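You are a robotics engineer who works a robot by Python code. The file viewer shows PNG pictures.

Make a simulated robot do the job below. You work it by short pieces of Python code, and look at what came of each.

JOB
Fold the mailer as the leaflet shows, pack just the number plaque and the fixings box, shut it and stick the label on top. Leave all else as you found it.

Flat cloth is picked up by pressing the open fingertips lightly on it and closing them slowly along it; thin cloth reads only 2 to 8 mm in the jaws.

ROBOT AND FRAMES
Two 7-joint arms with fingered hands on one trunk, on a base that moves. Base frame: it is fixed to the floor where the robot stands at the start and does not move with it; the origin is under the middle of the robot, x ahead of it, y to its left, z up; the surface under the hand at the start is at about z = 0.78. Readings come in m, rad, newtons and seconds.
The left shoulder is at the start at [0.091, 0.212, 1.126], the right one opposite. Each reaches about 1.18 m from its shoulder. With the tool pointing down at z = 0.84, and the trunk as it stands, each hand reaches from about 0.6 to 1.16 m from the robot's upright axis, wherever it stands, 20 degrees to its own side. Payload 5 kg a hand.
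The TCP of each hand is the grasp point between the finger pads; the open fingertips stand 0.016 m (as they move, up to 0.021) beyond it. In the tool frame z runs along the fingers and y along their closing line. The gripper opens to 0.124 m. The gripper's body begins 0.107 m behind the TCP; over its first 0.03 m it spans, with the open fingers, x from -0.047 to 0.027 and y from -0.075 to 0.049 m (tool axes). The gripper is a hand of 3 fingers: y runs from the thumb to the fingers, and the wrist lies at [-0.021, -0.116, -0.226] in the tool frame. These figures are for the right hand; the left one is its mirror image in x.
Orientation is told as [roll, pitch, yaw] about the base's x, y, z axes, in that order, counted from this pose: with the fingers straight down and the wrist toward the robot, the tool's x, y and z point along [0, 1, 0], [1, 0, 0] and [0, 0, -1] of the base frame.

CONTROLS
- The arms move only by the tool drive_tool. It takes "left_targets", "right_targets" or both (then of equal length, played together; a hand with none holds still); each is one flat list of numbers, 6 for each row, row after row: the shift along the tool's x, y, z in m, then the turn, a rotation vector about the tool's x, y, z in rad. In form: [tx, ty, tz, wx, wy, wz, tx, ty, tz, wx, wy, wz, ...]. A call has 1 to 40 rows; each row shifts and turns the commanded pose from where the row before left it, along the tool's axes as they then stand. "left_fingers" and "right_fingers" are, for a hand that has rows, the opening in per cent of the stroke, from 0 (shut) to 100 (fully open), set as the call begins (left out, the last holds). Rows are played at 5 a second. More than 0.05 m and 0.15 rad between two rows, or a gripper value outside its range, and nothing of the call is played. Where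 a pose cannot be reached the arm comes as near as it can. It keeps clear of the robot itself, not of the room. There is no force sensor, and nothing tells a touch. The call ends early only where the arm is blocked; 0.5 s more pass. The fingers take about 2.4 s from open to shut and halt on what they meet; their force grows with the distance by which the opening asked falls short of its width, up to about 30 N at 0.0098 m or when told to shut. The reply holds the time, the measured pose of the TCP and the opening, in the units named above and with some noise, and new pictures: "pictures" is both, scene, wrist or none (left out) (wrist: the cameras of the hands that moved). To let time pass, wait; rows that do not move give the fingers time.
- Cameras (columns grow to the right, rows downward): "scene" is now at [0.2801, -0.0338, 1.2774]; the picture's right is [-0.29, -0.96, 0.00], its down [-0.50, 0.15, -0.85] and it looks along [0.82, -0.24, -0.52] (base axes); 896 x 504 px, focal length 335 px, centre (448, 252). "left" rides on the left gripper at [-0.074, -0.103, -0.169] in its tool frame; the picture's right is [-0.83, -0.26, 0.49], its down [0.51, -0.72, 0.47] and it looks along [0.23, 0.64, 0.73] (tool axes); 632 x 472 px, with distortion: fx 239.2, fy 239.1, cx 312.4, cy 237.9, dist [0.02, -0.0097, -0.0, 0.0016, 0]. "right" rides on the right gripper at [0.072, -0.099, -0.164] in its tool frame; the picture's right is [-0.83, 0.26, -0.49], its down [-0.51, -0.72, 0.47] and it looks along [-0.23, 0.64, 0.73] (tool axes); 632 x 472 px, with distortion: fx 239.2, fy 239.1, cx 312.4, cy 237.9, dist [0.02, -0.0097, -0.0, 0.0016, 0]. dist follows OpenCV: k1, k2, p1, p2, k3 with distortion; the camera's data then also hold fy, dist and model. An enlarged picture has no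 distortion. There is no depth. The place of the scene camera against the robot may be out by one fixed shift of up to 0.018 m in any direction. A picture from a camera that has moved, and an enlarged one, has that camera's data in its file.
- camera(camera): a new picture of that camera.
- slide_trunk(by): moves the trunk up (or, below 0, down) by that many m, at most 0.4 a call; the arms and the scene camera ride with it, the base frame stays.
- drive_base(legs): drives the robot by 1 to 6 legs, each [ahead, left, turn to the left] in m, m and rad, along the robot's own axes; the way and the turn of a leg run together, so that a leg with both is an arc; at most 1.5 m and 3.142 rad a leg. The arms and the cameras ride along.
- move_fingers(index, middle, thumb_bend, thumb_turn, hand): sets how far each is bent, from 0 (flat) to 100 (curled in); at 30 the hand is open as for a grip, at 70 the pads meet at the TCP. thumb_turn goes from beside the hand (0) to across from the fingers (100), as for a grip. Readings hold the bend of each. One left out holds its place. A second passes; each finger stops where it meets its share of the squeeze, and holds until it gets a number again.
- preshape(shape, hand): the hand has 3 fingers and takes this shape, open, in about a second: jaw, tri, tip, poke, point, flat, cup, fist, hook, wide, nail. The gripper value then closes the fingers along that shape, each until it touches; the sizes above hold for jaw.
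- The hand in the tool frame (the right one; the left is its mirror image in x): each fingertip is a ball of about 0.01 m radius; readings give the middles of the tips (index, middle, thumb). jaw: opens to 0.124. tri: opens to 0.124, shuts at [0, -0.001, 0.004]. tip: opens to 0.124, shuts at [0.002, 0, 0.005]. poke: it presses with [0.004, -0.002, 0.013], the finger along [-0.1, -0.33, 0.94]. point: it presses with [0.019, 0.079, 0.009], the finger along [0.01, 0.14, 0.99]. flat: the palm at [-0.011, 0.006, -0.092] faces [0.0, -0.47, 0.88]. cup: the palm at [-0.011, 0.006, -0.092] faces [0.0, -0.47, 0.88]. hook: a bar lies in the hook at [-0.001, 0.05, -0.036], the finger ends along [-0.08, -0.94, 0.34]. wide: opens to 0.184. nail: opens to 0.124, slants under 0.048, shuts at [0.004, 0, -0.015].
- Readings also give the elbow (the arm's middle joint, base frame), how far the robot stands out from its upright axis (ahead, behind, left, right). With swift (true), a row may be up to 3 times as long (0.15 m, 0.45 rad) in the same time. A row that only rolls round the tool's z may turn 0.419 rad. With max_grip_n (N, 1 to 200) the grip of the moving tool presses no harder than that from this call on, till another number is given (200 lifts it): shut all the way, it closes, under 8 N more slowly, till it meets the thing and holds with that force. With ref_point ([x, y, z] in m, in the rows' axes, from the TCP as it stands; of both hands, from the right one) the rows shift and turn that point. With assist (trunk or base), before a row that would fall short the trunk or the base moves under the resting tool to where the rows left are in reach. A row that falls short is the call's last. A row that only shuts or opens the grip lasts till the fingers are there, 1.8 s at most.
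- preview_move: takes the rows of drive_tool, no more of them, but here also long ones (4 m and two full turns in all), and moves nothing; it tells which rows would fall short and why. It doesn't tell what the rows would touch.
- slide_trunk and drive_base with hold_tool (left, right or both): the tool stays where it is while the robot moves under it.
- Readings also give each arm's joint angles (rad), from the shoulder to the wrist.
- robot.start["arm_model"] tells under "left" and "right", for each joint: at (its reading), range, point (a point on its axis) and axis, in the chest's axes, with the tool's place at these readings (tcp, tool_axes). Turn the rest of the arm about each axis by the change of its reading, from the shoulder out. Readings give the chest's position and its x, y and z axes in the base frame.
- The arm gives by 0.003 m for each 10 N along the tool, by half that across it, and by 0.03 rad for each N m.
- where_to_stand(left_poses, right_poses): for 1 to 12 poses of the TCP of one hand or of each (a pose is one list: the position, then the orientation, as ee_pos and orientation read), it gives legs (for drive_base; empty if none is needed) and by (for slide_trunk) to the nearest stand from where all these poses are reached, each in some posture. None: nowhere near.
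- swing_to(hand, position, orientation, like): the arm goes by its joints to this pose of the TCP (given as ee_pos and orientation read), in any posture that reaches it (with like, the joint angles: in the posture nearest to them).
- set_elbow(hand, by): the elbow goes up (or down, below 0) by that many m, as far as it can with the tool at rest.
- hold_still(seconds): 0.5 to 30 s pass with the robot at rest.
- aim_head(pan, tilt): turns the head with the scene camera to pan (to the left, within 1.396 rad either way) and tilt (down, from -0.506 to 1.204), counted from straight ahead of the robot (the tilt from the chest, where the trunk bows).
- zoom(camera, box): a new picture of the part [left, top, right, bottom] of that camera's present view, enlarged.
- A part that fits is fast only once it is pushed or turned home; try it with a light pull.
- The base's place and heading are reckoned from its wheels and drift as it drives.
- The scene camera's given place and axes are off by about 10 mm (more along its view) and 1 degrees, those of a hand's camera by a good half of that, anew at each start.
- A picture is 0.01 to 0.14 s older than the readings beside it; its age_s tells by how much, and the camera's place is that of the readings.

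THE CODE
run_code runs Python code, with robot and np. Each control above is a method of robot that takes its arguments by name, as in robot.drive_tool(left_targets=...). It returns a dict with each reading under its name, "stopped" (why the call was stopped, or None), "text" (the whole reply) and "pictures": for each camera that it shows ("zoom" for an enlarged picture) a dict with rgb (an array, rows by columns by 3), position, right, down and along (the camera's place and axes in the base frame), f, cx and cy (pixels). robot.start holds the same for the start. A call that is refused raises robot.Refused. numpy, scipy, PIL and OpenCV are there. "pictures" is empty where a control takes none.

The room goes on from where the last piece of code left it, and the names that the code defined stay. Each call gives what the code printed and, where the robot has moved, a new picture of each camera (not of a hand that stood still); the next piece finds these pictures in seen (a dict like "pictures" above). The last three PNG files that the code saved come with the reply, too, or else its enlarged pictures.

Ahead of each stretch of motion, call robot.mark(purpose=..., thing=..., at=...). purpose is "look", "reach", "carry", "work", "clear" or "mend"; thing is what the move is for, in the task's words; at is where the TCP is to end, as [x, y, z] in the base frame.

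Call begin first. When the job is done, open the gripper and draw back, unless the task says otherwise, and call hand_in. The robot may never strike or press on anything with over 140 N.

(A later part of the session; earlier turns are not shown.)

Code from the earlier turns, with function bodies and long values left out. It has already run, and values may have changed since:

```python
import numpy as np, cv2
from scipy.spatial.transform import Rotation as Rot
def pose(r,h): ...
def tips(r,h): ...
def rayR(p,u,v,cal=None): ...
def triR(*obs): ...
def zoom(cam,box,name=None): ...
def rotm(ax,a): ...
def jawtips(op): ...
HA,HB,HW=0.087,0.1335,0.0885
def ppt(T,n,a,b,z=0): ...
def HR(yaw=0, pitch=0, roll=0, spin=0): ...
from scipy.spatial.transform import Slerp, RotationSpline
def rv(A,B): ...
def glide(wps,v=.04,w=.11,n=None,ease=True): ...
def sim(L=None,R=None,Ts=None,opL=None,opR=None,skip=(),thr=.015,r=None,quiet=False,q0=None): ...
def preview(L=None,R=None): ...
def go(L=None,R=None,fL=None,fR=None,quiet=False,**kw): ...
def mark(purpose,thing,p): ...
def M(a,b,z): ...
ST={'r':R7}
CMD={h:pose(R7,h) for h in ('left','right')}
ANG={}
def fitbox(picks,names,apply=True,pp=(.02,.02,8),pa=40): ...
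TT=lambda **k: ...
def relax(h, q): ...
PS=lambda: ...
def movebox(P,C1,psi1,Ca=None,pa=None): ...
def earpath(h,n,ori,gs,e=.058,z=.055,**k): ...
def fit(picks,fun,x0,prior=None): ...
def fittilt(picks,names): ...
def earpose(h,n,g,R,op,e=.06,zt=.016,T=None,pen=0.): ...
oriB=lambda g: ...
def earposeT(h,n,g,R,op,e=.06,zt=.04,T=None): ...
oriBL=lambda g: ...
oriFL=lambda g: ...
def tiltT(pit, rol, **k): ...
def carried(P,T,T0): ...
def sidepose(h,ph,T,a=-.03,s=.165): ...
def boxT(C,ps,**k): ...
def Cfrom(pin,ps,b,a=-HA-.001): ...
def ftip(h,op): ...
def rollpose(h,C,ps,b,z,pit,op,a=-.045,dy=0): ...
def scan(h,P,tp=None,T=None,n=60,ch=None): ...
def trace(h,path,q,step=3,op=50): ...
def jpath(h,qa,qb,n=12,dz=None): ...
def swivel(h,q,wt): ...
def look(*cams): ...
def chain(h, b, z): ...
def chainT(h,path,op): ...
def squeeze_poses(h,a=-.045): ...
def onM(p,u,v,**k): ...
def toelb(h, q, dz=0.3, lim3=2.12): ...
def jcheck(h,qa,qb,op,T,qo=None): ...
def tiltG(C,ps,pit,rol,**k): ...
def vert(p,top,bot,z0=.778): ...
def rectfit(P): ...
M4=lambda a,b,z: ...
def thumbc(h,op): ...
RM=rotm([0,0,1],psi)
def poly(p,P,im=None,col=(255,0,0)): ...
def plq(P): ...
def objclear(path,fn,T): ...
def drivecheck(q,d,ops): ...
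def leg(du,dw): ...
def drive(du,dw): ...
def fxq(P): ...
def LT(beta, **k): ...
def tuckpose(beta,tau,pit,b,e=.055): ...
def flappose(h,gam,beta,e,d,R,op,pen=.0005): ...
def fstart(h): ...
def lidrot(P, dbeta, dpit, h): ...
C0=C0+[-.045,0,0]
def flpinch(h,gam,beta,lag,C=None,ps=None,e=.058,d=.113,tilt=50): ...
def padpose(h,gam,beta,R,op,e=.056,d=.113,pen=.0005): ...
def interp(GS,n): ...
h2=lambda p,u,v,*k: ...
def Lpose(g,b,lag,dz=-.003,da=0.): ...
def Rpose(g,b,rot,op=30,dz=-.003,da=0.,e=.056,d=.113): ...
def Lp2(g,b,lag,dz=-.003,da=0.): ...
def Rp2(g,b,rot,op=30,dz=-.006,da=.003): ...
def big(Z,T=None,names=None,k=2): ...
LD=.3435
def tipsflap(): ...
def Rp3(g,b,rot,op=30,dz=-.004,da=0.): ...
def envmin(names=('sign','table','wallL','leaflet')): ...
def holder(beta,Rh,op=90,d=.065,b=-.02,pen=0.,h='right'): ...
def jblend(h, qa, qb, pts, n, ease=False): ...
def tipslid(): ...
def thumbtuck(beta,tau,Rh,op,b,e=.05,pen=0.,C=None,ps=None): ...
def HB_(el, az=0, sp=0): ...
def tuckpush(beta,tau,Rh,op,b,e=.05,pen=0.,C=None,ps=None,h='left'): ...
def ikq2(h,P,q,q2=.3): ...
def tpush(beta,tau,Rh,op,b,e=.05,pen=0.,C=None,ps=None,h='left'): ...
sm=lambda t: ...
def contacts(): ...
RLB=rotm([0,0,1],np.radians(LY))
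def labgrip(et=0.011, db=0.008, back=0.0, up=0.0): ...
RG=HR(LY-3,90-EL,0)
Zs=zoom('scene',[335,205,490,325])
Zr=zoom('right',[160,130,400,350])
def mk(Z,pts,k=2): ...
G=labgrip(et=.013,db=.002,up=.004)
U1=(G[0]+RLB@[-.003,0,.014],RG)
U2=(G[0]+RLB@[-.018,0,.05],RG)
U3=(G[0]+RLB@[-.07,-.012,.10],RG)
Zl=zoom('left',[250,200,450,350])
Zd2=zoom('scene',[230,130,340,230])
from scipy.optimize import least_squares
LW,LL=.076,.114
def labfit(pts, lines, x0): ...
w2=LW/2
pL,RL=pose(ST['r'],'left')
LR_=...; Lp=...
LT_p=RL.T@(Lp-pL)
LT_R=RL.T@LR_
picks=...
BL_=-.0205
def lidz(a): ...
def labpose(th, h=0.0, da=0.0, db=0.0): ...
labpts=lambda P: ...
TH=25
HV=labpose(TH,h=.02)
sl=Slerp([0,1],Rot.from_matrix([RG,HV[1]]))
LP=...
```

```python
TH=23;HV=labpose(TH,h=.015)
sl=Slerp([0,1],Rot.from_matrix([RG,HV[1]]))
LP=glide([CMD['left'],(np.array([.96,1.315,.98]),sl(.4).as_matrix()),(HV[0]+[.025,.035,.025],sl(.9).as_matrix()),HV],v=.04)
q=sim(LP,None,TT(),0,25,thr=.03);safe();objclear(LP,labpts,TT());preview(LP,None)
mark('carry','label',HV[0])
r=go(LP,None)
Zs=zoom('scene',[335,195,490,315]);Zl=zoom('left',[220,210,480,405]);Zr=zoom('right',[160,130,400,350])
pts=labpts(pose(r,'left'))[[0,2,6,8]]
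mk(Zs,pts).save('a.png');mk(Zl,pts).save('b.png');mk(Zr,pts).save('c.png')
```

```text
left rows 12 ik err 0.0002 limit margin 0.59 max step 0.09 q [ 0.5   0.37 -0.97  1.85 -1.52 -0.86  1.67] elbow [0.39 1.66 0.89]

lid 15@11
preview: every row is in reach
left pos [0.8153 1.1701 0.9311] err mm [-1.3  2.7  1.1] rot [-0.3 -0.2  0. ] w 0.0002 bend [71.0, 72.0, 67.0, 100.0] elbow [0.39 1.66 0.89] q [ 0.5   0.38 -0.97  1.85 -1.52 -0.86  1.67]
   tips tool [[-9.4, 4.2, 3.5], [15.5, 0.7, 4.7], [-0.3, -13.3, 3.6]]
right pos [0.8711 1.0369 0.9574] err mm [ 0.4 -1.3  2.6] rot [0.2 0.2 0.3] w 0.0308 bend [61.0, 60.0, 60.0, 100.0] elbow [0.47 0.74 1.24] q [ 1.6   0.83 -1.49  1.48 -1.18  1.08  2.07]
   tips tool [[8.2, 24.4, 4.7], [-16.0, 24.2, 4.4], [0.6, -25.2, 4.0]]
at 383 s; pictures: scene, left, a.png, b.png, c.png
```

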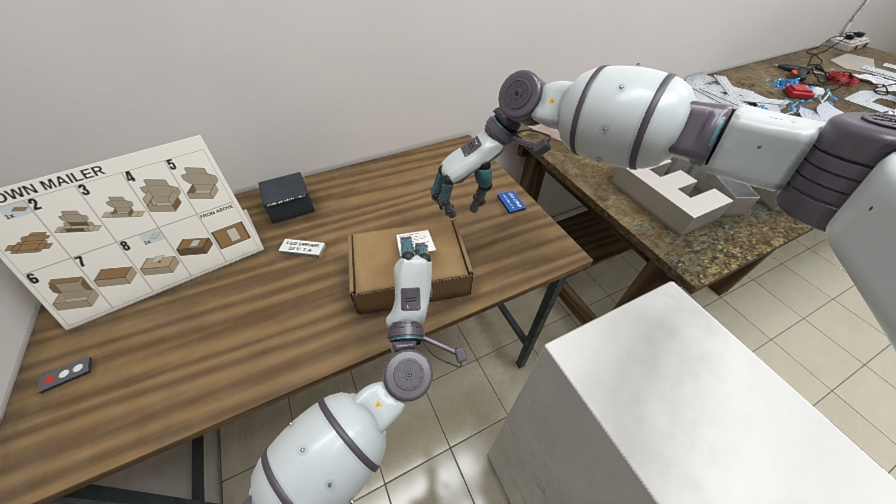

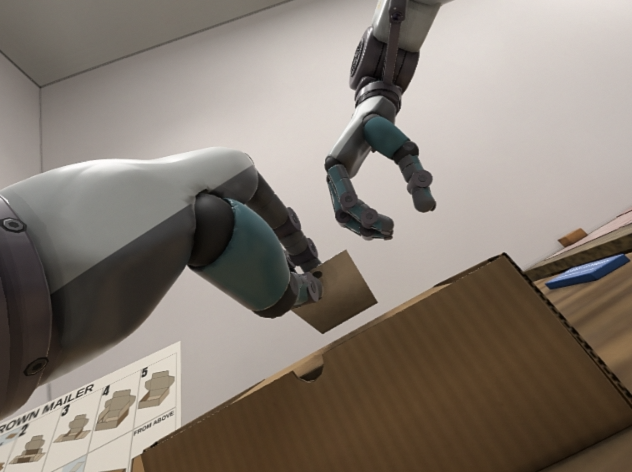

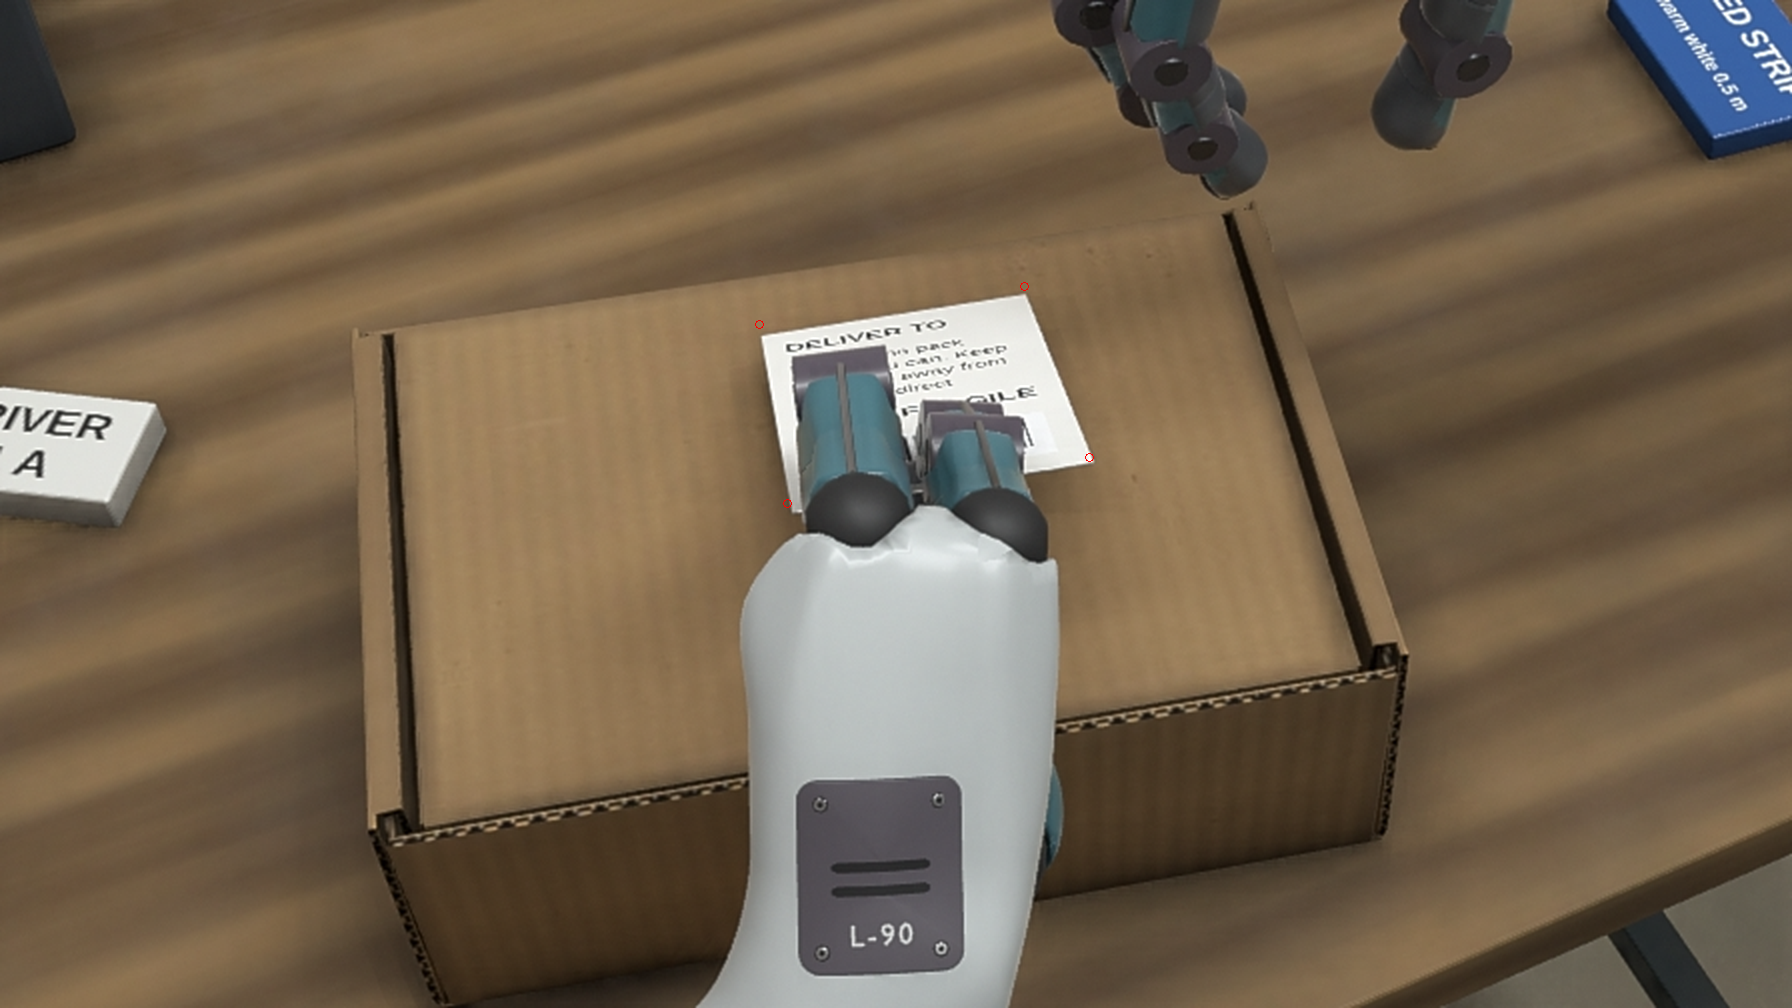

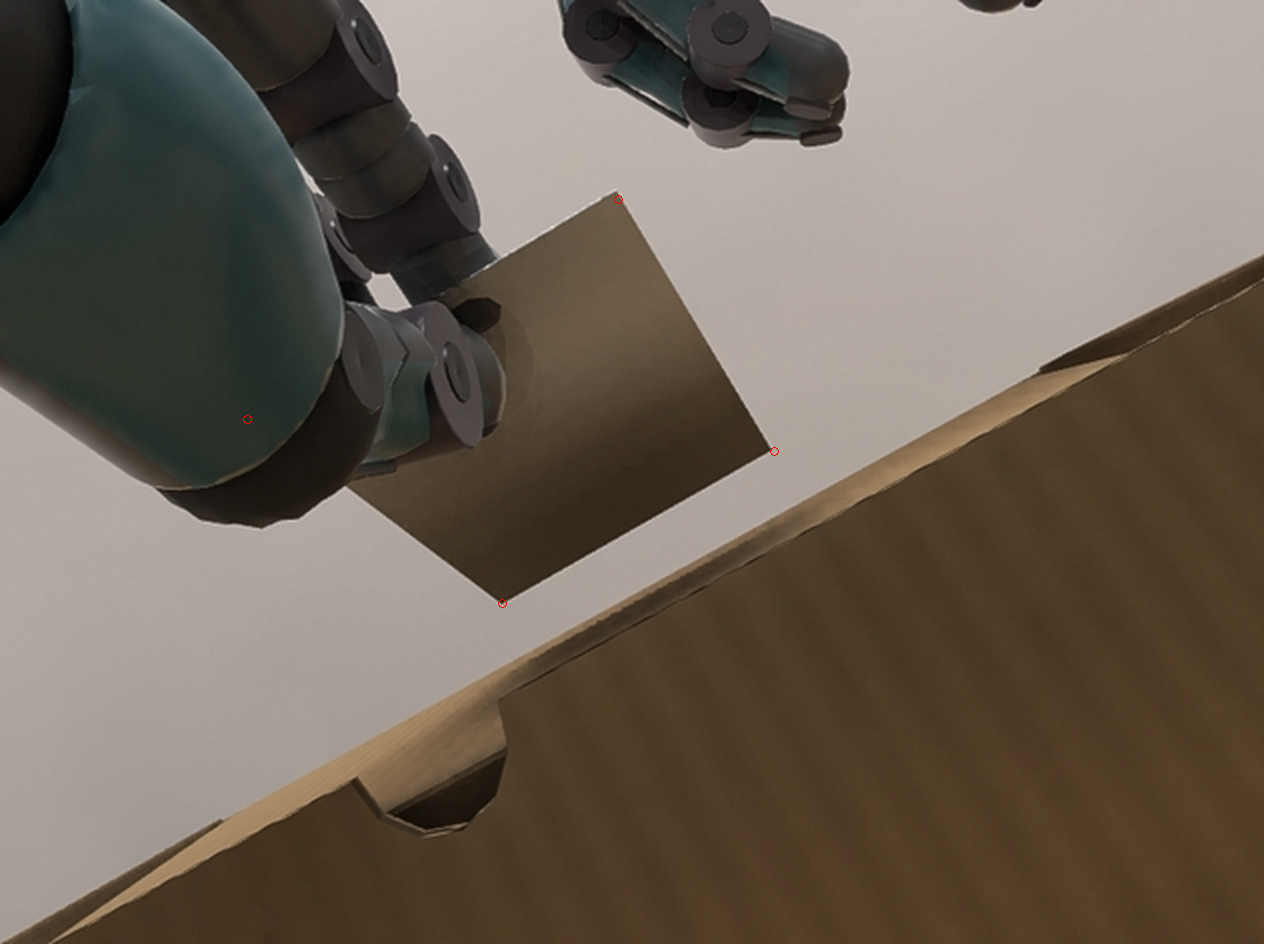

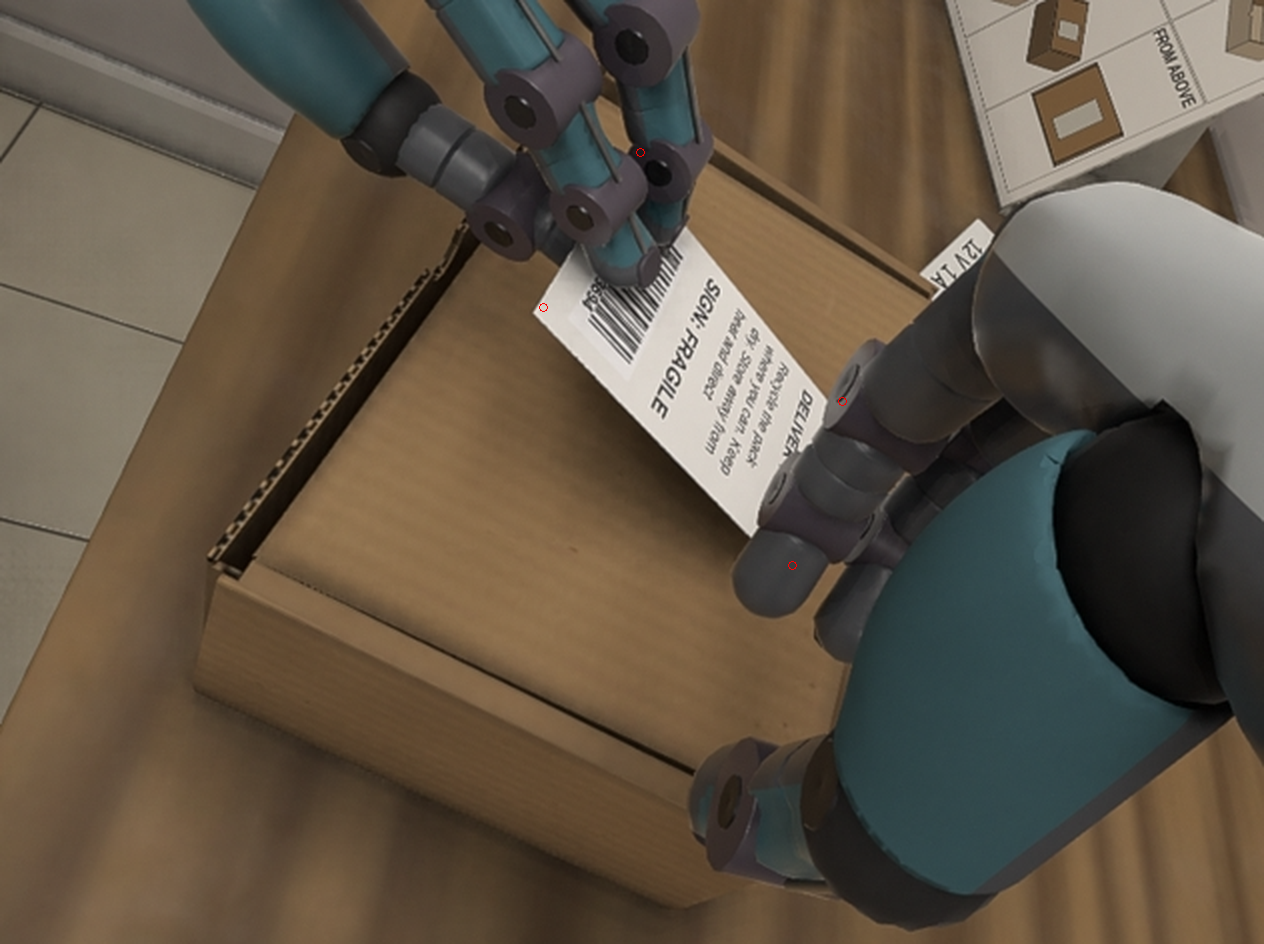

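```python
pL,RL=pose(ST['r'],'left')
def labfit2(pts,lines,x0,wts):
    def res(x):
        R=Rot.from_rotvec(x[3:]).as_matrix();r=[]
        for p,u,v,a,b in pts:
            o,d=rayR(p,u/2,v/2);e=x[:3]+R@[a,b,0]-o;r+=list((e-d*(e@d))*1000*wts[p['cam']])
        for p,u,v,A,B in lines:
            o,d=rayR(p,u/2,v/2);A=x[:3]+R@[*A,0];B=x[:3]+R@[*B,0];n=np.cross(B-A,d);r.append((A-o)@n/np.linalg.norm(n)*1000*wts[p['cam']])
        return np.array(r)
    s=least_squares(res,x0);print('res',np.round(s.fun,1));return s.x[:3],Rot.from_rotvec(s.x[3:]).as_matrix()
Lp,LR_=labfit2([(Zs,761,336,LL,w2),(Zs,1025,295,LL,-w2),(Zs,1094,462,0,-w2),(Zs,793,512,0,w2),(Zl,617,192,0,-w2),(Zl,771,450,LL,-w2),(Zl,503,603,LL,w2),(Zr,533,314,0,-w2)],
 [(Zr,750,536,(0,-w2),(LL,-w2)),(Zr,690,230,(0,w2),(LL,w2)),(Zr,826,402,(0,w2),(LL,w2)),(Zr,577,247,(0,-w2),(0,w2))],np.r_[pL,Rot.from_matrix(RL@LT_R).as_rotvec()],dict(scene=1,left=.6,right=1))
print('in M',np.round([RM.T@(Lp+LR_@[a,b,0]-C0) for a,b in ((0,w2),(0,-w2),(LL,w2),(LL,-w2))],4),np.round(Rot.from_matrix(RM.T@LR_).as_euler('ZYX',degrees=True),1))
print('hinge line seen by left cam',onM(Zl,1040/2,373/2,a=.0893),onM(Zl,220/2,823/2,a=.0893),'far corners',onM(Zl,771/2,450/2,a=.055),onM(Zl,503/2,603/2,a=.055))
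# hand-to-label as commanded (takes up the arm's standing error)
LT_p=CMD['left'][1].T@(Lp-CMD['left'][0]);LT_R=CMD['left'][1].T@LR_
SET=labpose(TH,h=-.001);print(RM.T@(SET[0]-CMD['left'][0]),np.degrees(rv(CMD['left'][1],SET[1])))
```

```text
res [-0.3 -0.6 -0.2 -0.1 -0.7  0.1 -0.2 -0.4 -0.  -0.3 -0.3 -0.2  0.2 -0.6 -1.  -0.1 -0.6 -1.5  0.   0.1 -1.6  0.3  0.9  0.8  0.9  0.4  1.6  0.6]
in M [[-0.0517  0.0185  0.1478]
 [-0.0511 -0.0575  0.1487]
 [ 0.053   0.0189  0.1028]
 [ 0.0537 -0.057   0.1037]] [ 0.2 23.3 -0.7]
hinge line seen by left cam [ 0.0893 -0.1248  0.092 ] [0.0893 0.1273 0.0926] far corners [ 0.055  -0.056   0.1062] [0.055  0.0193 0.1056]
[ 0.0035 -0.0012 -0.0156] [-0.2032 -0.2382  0.8242]
at 383 s; pictures: none, as the robot has not moved
```

```python
OPP=29
RHq=HR(PS()+81,0,0)
def pin(a,zs,pen,Rh=None,op=OPP,b=BL_):
    # thumb and index tips side by side at a, their balls pen below resting on a surface of height zs
    Rh=RHq if Rh is None else Rh;Q=(jawtips(op)+[0,0,.003])@Rh.T;mid=(Q[0]+Q[2])/2
    return (M(a,b,zs+.01-pen)-mid,Rh)
th=np.radians(TH);zs=lidz(LL/2)+.001+.008*np.tan(th)+.01*(1/np.cos(th)-1)
PIN=pin(LL/2-.008,zs,.0045)
print(np.round((jawtips(OPP)@RHq.T+PIN[0]-C0)@RM,4))
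LP=glide([CMD['left'],SET],n=4)
RP=glide([CMD['right'],(PIN[0]+RM@[0,-.035,.042],RHq),(PIN[0]+RM@[0,-.002,.016],RHq),PIN],v=.018)
q=sim(LP,RP,TT(),0,OPP,thr=.03);safe();preview(LP,RP);print(len(RP))
mark('work','label',PIN[0])
r=go(LP,RP,None,OPP)
Zs=zoom('scene',[335,195,490,315]);Zl=zoom('left',[220,210,480,405]);Zr=zoom('right',[120,130,400,370])
big(Zs).save('a.png');big(Zl).save('b.png');big(Zr).save('c.png')
```

```text
[[ 0.0493  0.0083  0.1016]
 [ 0.0734  0.0044  0.1011]
 [ 0.0487 -0.0493  0.1031]]
left rows 10 ik err 0.0001 limit margin 0.67 max step 0.02 q [ 0.51  0.37 -0.98  1.81 -1.55 -0.86  1.71] elbow [0.39 1.66 0.89]
right rows 10 ik err 0.0001 limit margin 0.66 max step 0.06 q [ 1.55  0.65 -1.56  1.43 -1.33  0.86  2.33] elbow [0.53 0.8  1.21]
R/tip/lid -1@9; R/tip/back 8@9; R/fing/lid 9@9; R/thumb/lid 13@9; R/fing/back 15@9; L/thumb/front 16@3; L/thumb/lid 23@3; L/thumb/tuck 24@3; L/tip/lid 28@3
preview: every row is in reach
10
left pos [0.8196 1.1678 0.9135] err mm [-0.3  2.1 -0.9] rot [-0.3 -0.2 -0.1] w 0.0002 bend [71.0, 72.0, 67.0, 100.0] elbow [0.39 1.66 0.9 ] q [ 0.52  0.38 -0.99  1.81 -1.55 -0.86  1.72]
   tips tool [[-8.0, 2.7, 3.6], [15.5, 0.7, 4.7], [-0.3, -13.3, 3.6]]
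right pos [0.9088 1.1446 0.8918] err mm [ 0.8 -2.9  5.9] rot [-0.  -0.1 -0.2] w 0.0364 bend [59.0, 59.0, 59.0, 100.0] elbow [0.53 0.8  1.21] q [ 1.56  0.65 -1.57  1.42 -1.32  0.87  2.32]
   tips tool [[8.0, 26.6, 3.5], [-15.7, 27.3, 4.7], [-0.7, -29.6, 2.9]]
at 386 s; pictures: scene, right, left, a.png, b.png, c.png
```

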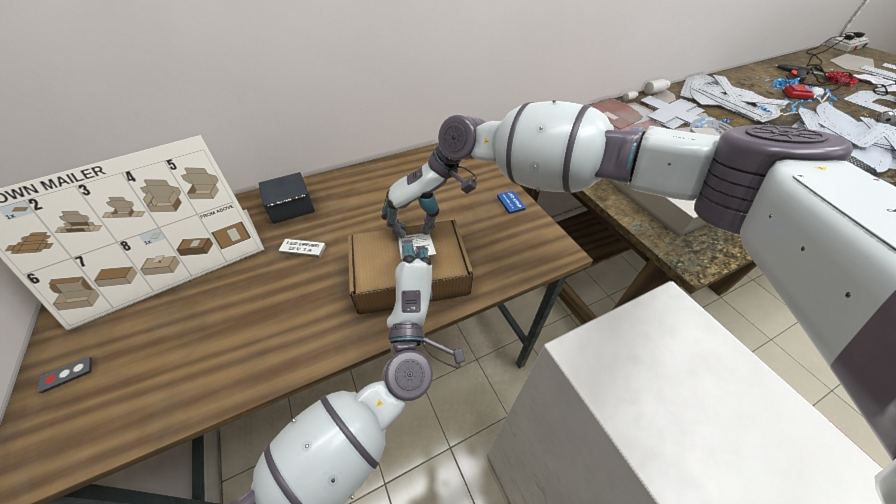

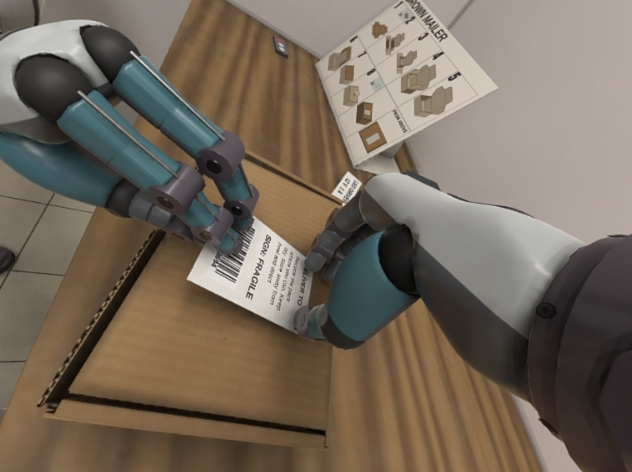

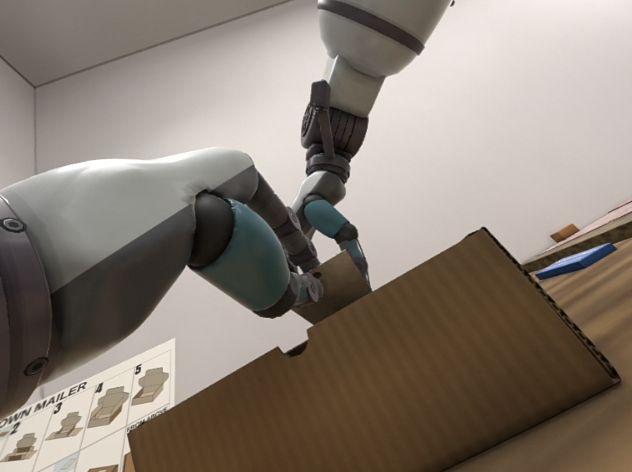

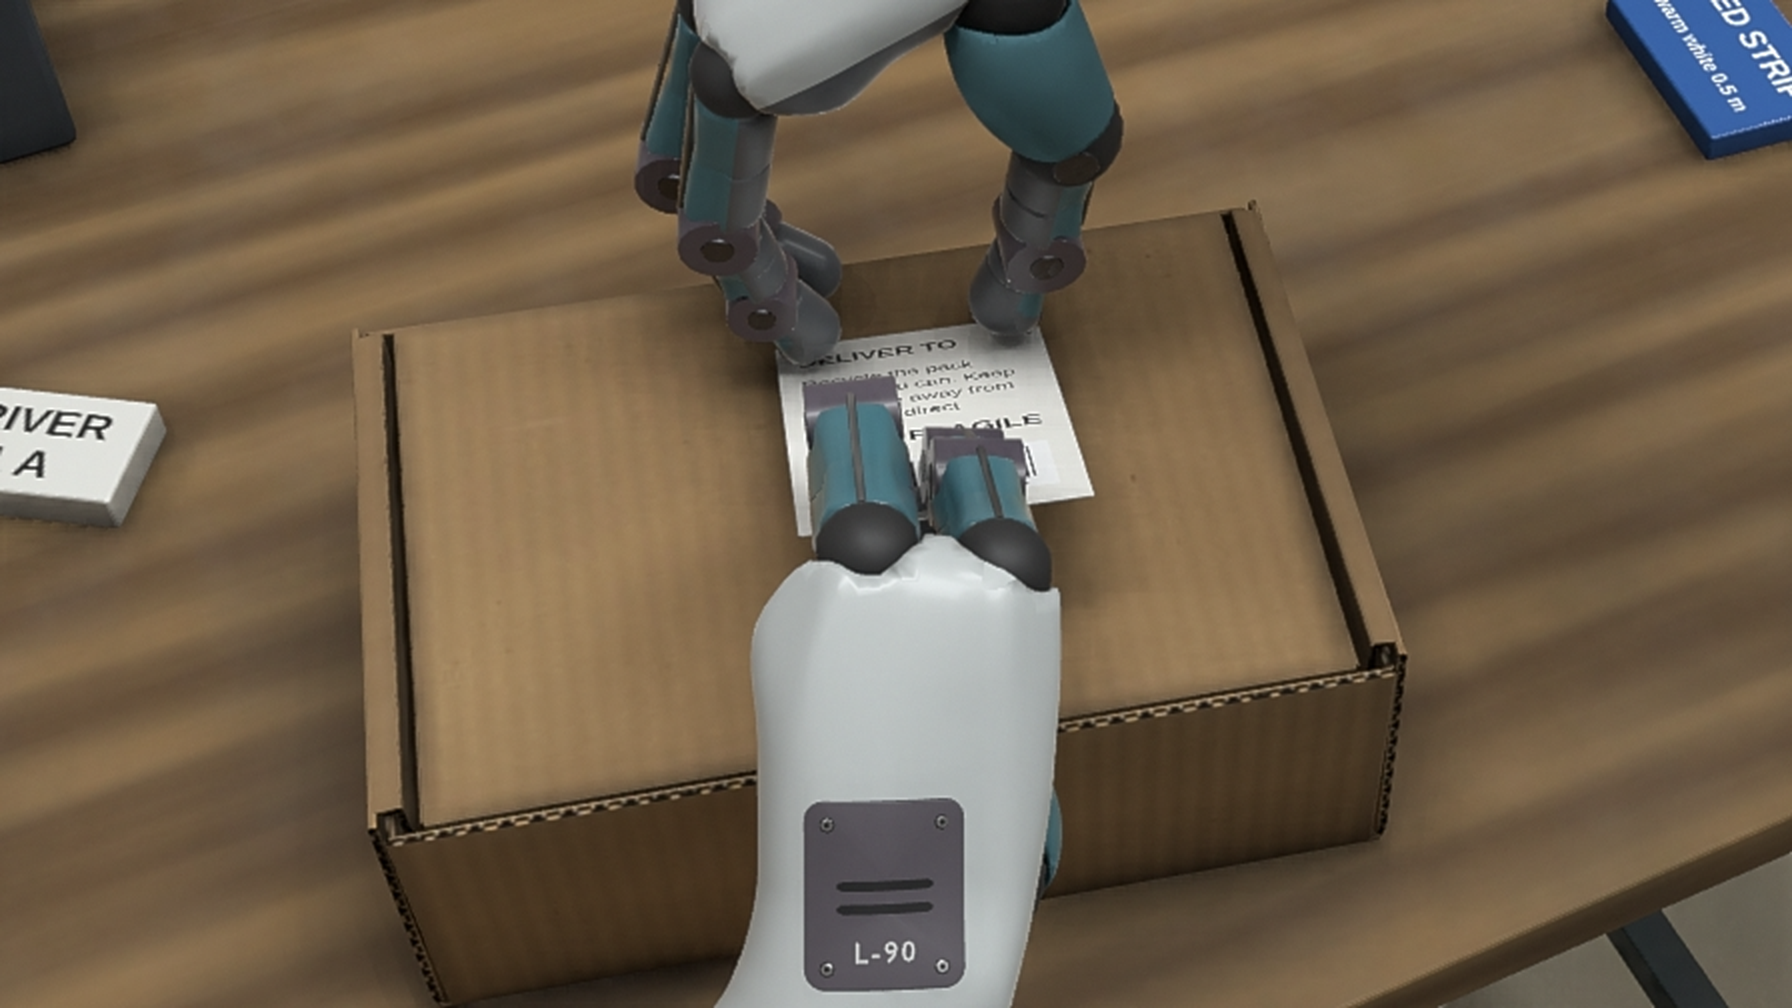

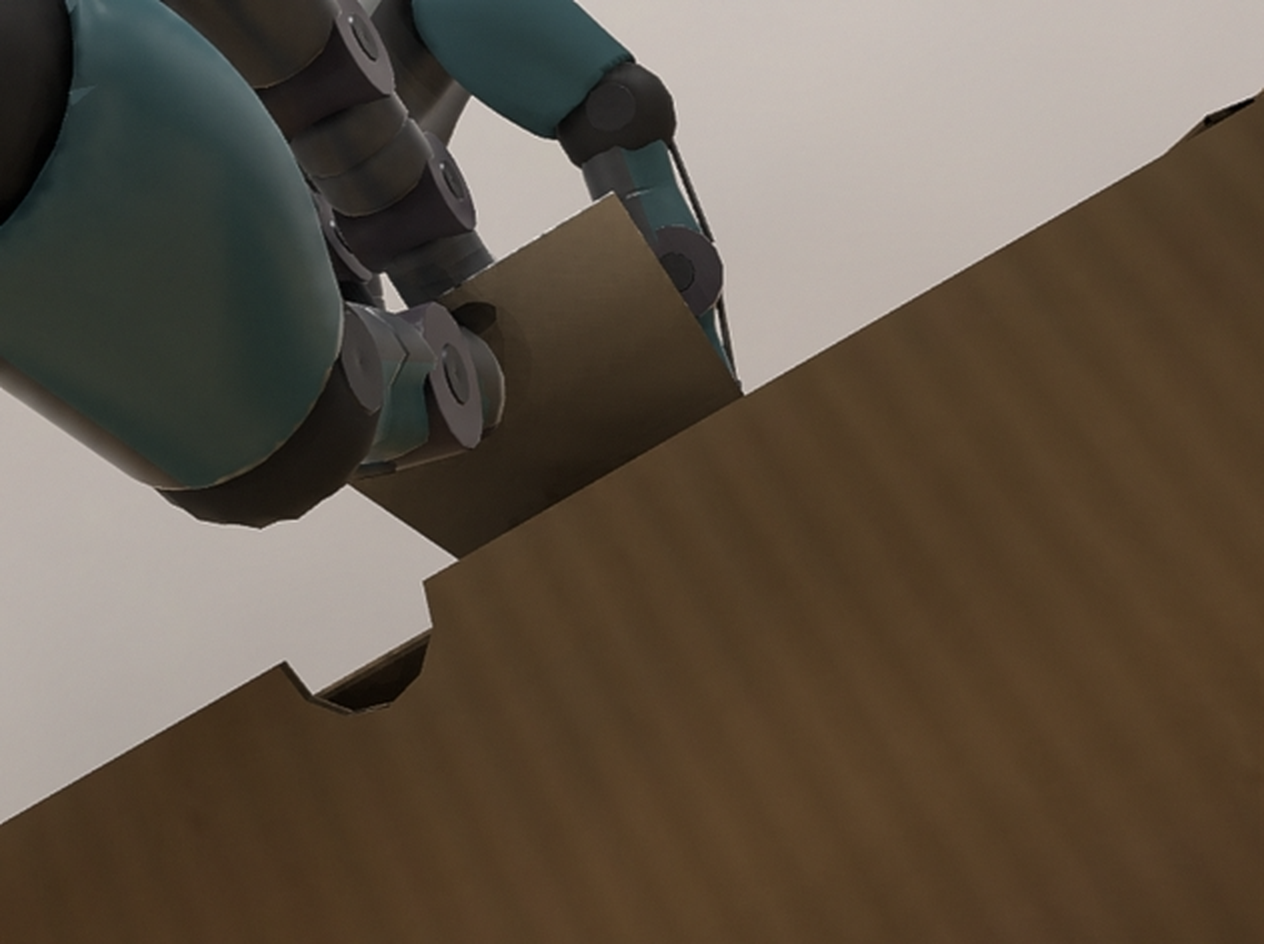

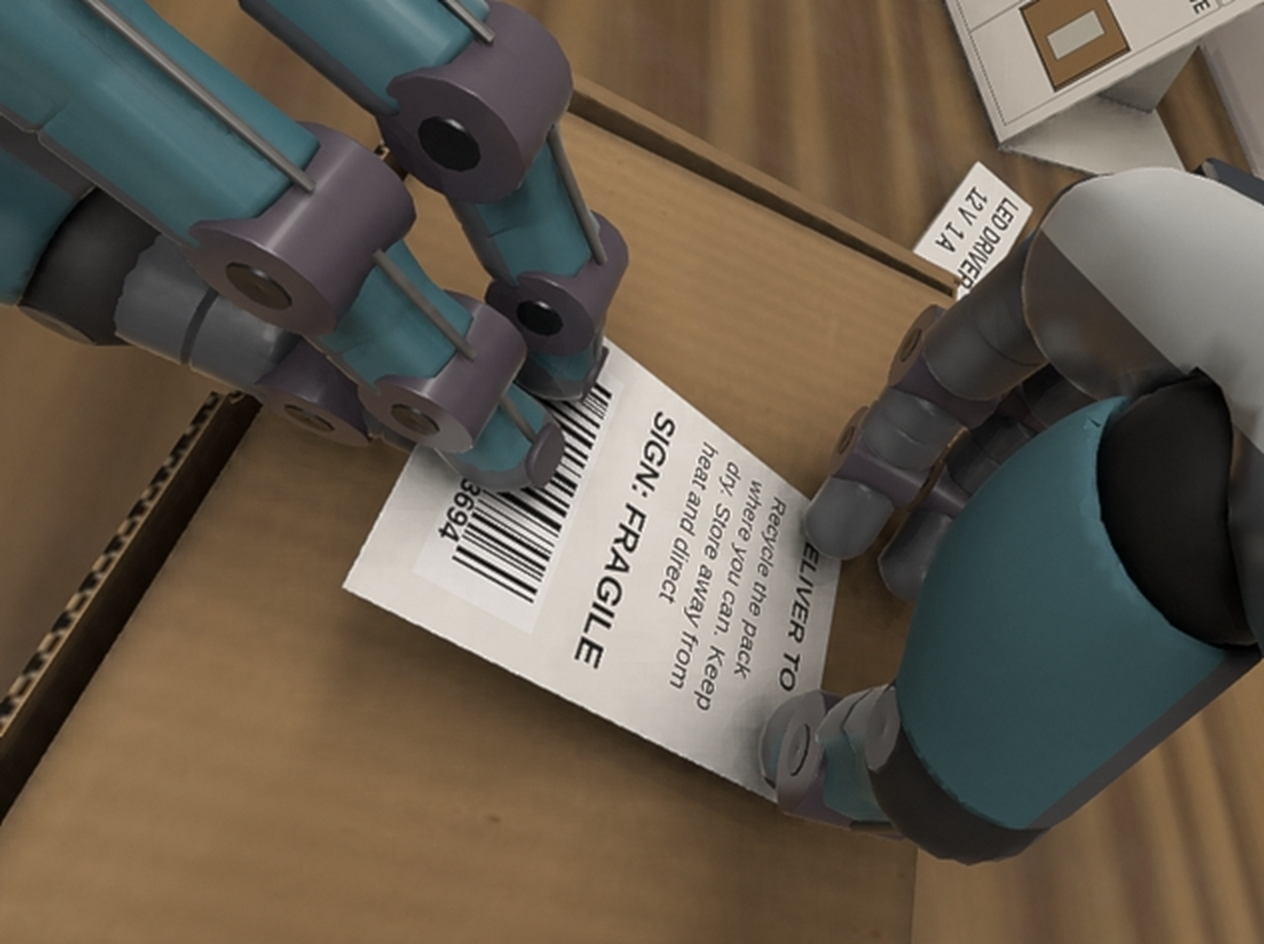

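```python
pL,RL=CMD['left']
LP=[CMD['left']]*2+glide([CMD['left'],(pL+RM@[-.022,0,.004],RL),(pL+RM@[-.05,.005,.016],RL),(pL+RM@[-.075,.03,.035],RL)],n=7)
pR=CMD['right'][0];RP=[(pR+[0,0,-.0035*x],RHq) for x in (0,0,0,0,.2,.6,1,1,1)]
q=sim(LP,RP,TT(),[4,10,14],OPP,thr=.02);safe();preview(LP,RP)
mark('clear','label',LP[-1][0])
r=go(LP,RP,14,None)
Zs=zoom('scene',[335,195,490,315]);Zl=zoom('left',[220,210,480,405]);Zr=zoom('right',[120,130,400,370])
big(Zs).save('a.png');big(Zl).save('b.png');big(Zr).save('c.png')
```

```text
left rows 9 ik err 0.0002 limit margin 0.48 max step 0.05 q [ 0.41  0.48 -0.99  2.03 -1.52 -0.89  1.6 ] elbow [0.35 1.71 0.9 ]
right rows 9 ik err 0.0000 limit margin 0.68 max step 0.01 q [ 1.55  0.65 -1.57  1.42 -1.32  0.85  2.32] elbow [0.53 0.8  1.21]
R/tip/lid -5@6; R/fing/lid 6@6; R/tip/back 7@6; R/thumb/lid 10@6; L/thumb/front 12@2; R/fing/back 12@6; L/thumb/lid 19@2; L/thumb/tuck 20@2
preview: every row is in reach
left pos [0.7493 1.2092 0.9501] err mm [-1.6  1.5  0.7] rot [-0.1 -0.2 -0.2] w 0.0179 bend [65.0, 64.0, 64.0, 100.0] elbow [0.35 1.72 0.9 ] q [ 0.4   0.48 -0.98  2.04 -1.52 -0.89  1.61]
   tips tool [[-8.4, 18.1, 5.2], [16.1, 17.8, 4.8], [0.3, -19.8, 4.1]]
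right pos [0.9075 1.145  0.8855] err mm [-0.5 -2.5  3.1] rot [-0.  -0.1 -0.2] w 0.0368 bend [58.0, 59.0, 58.0, 100.0] elbow [0.53 0.8  1.21] q [ 1.55  0.65 -1.57  1.42 -1.32  0.86  2.31]
   tips tool [[7.4, 28.5, 5.2], [-16.5, 28.6, 5.0], [-0.5, -29.4, 3.5]]
at 389 s; pictures: scene, right, left, a.png, b.png, c.png
```

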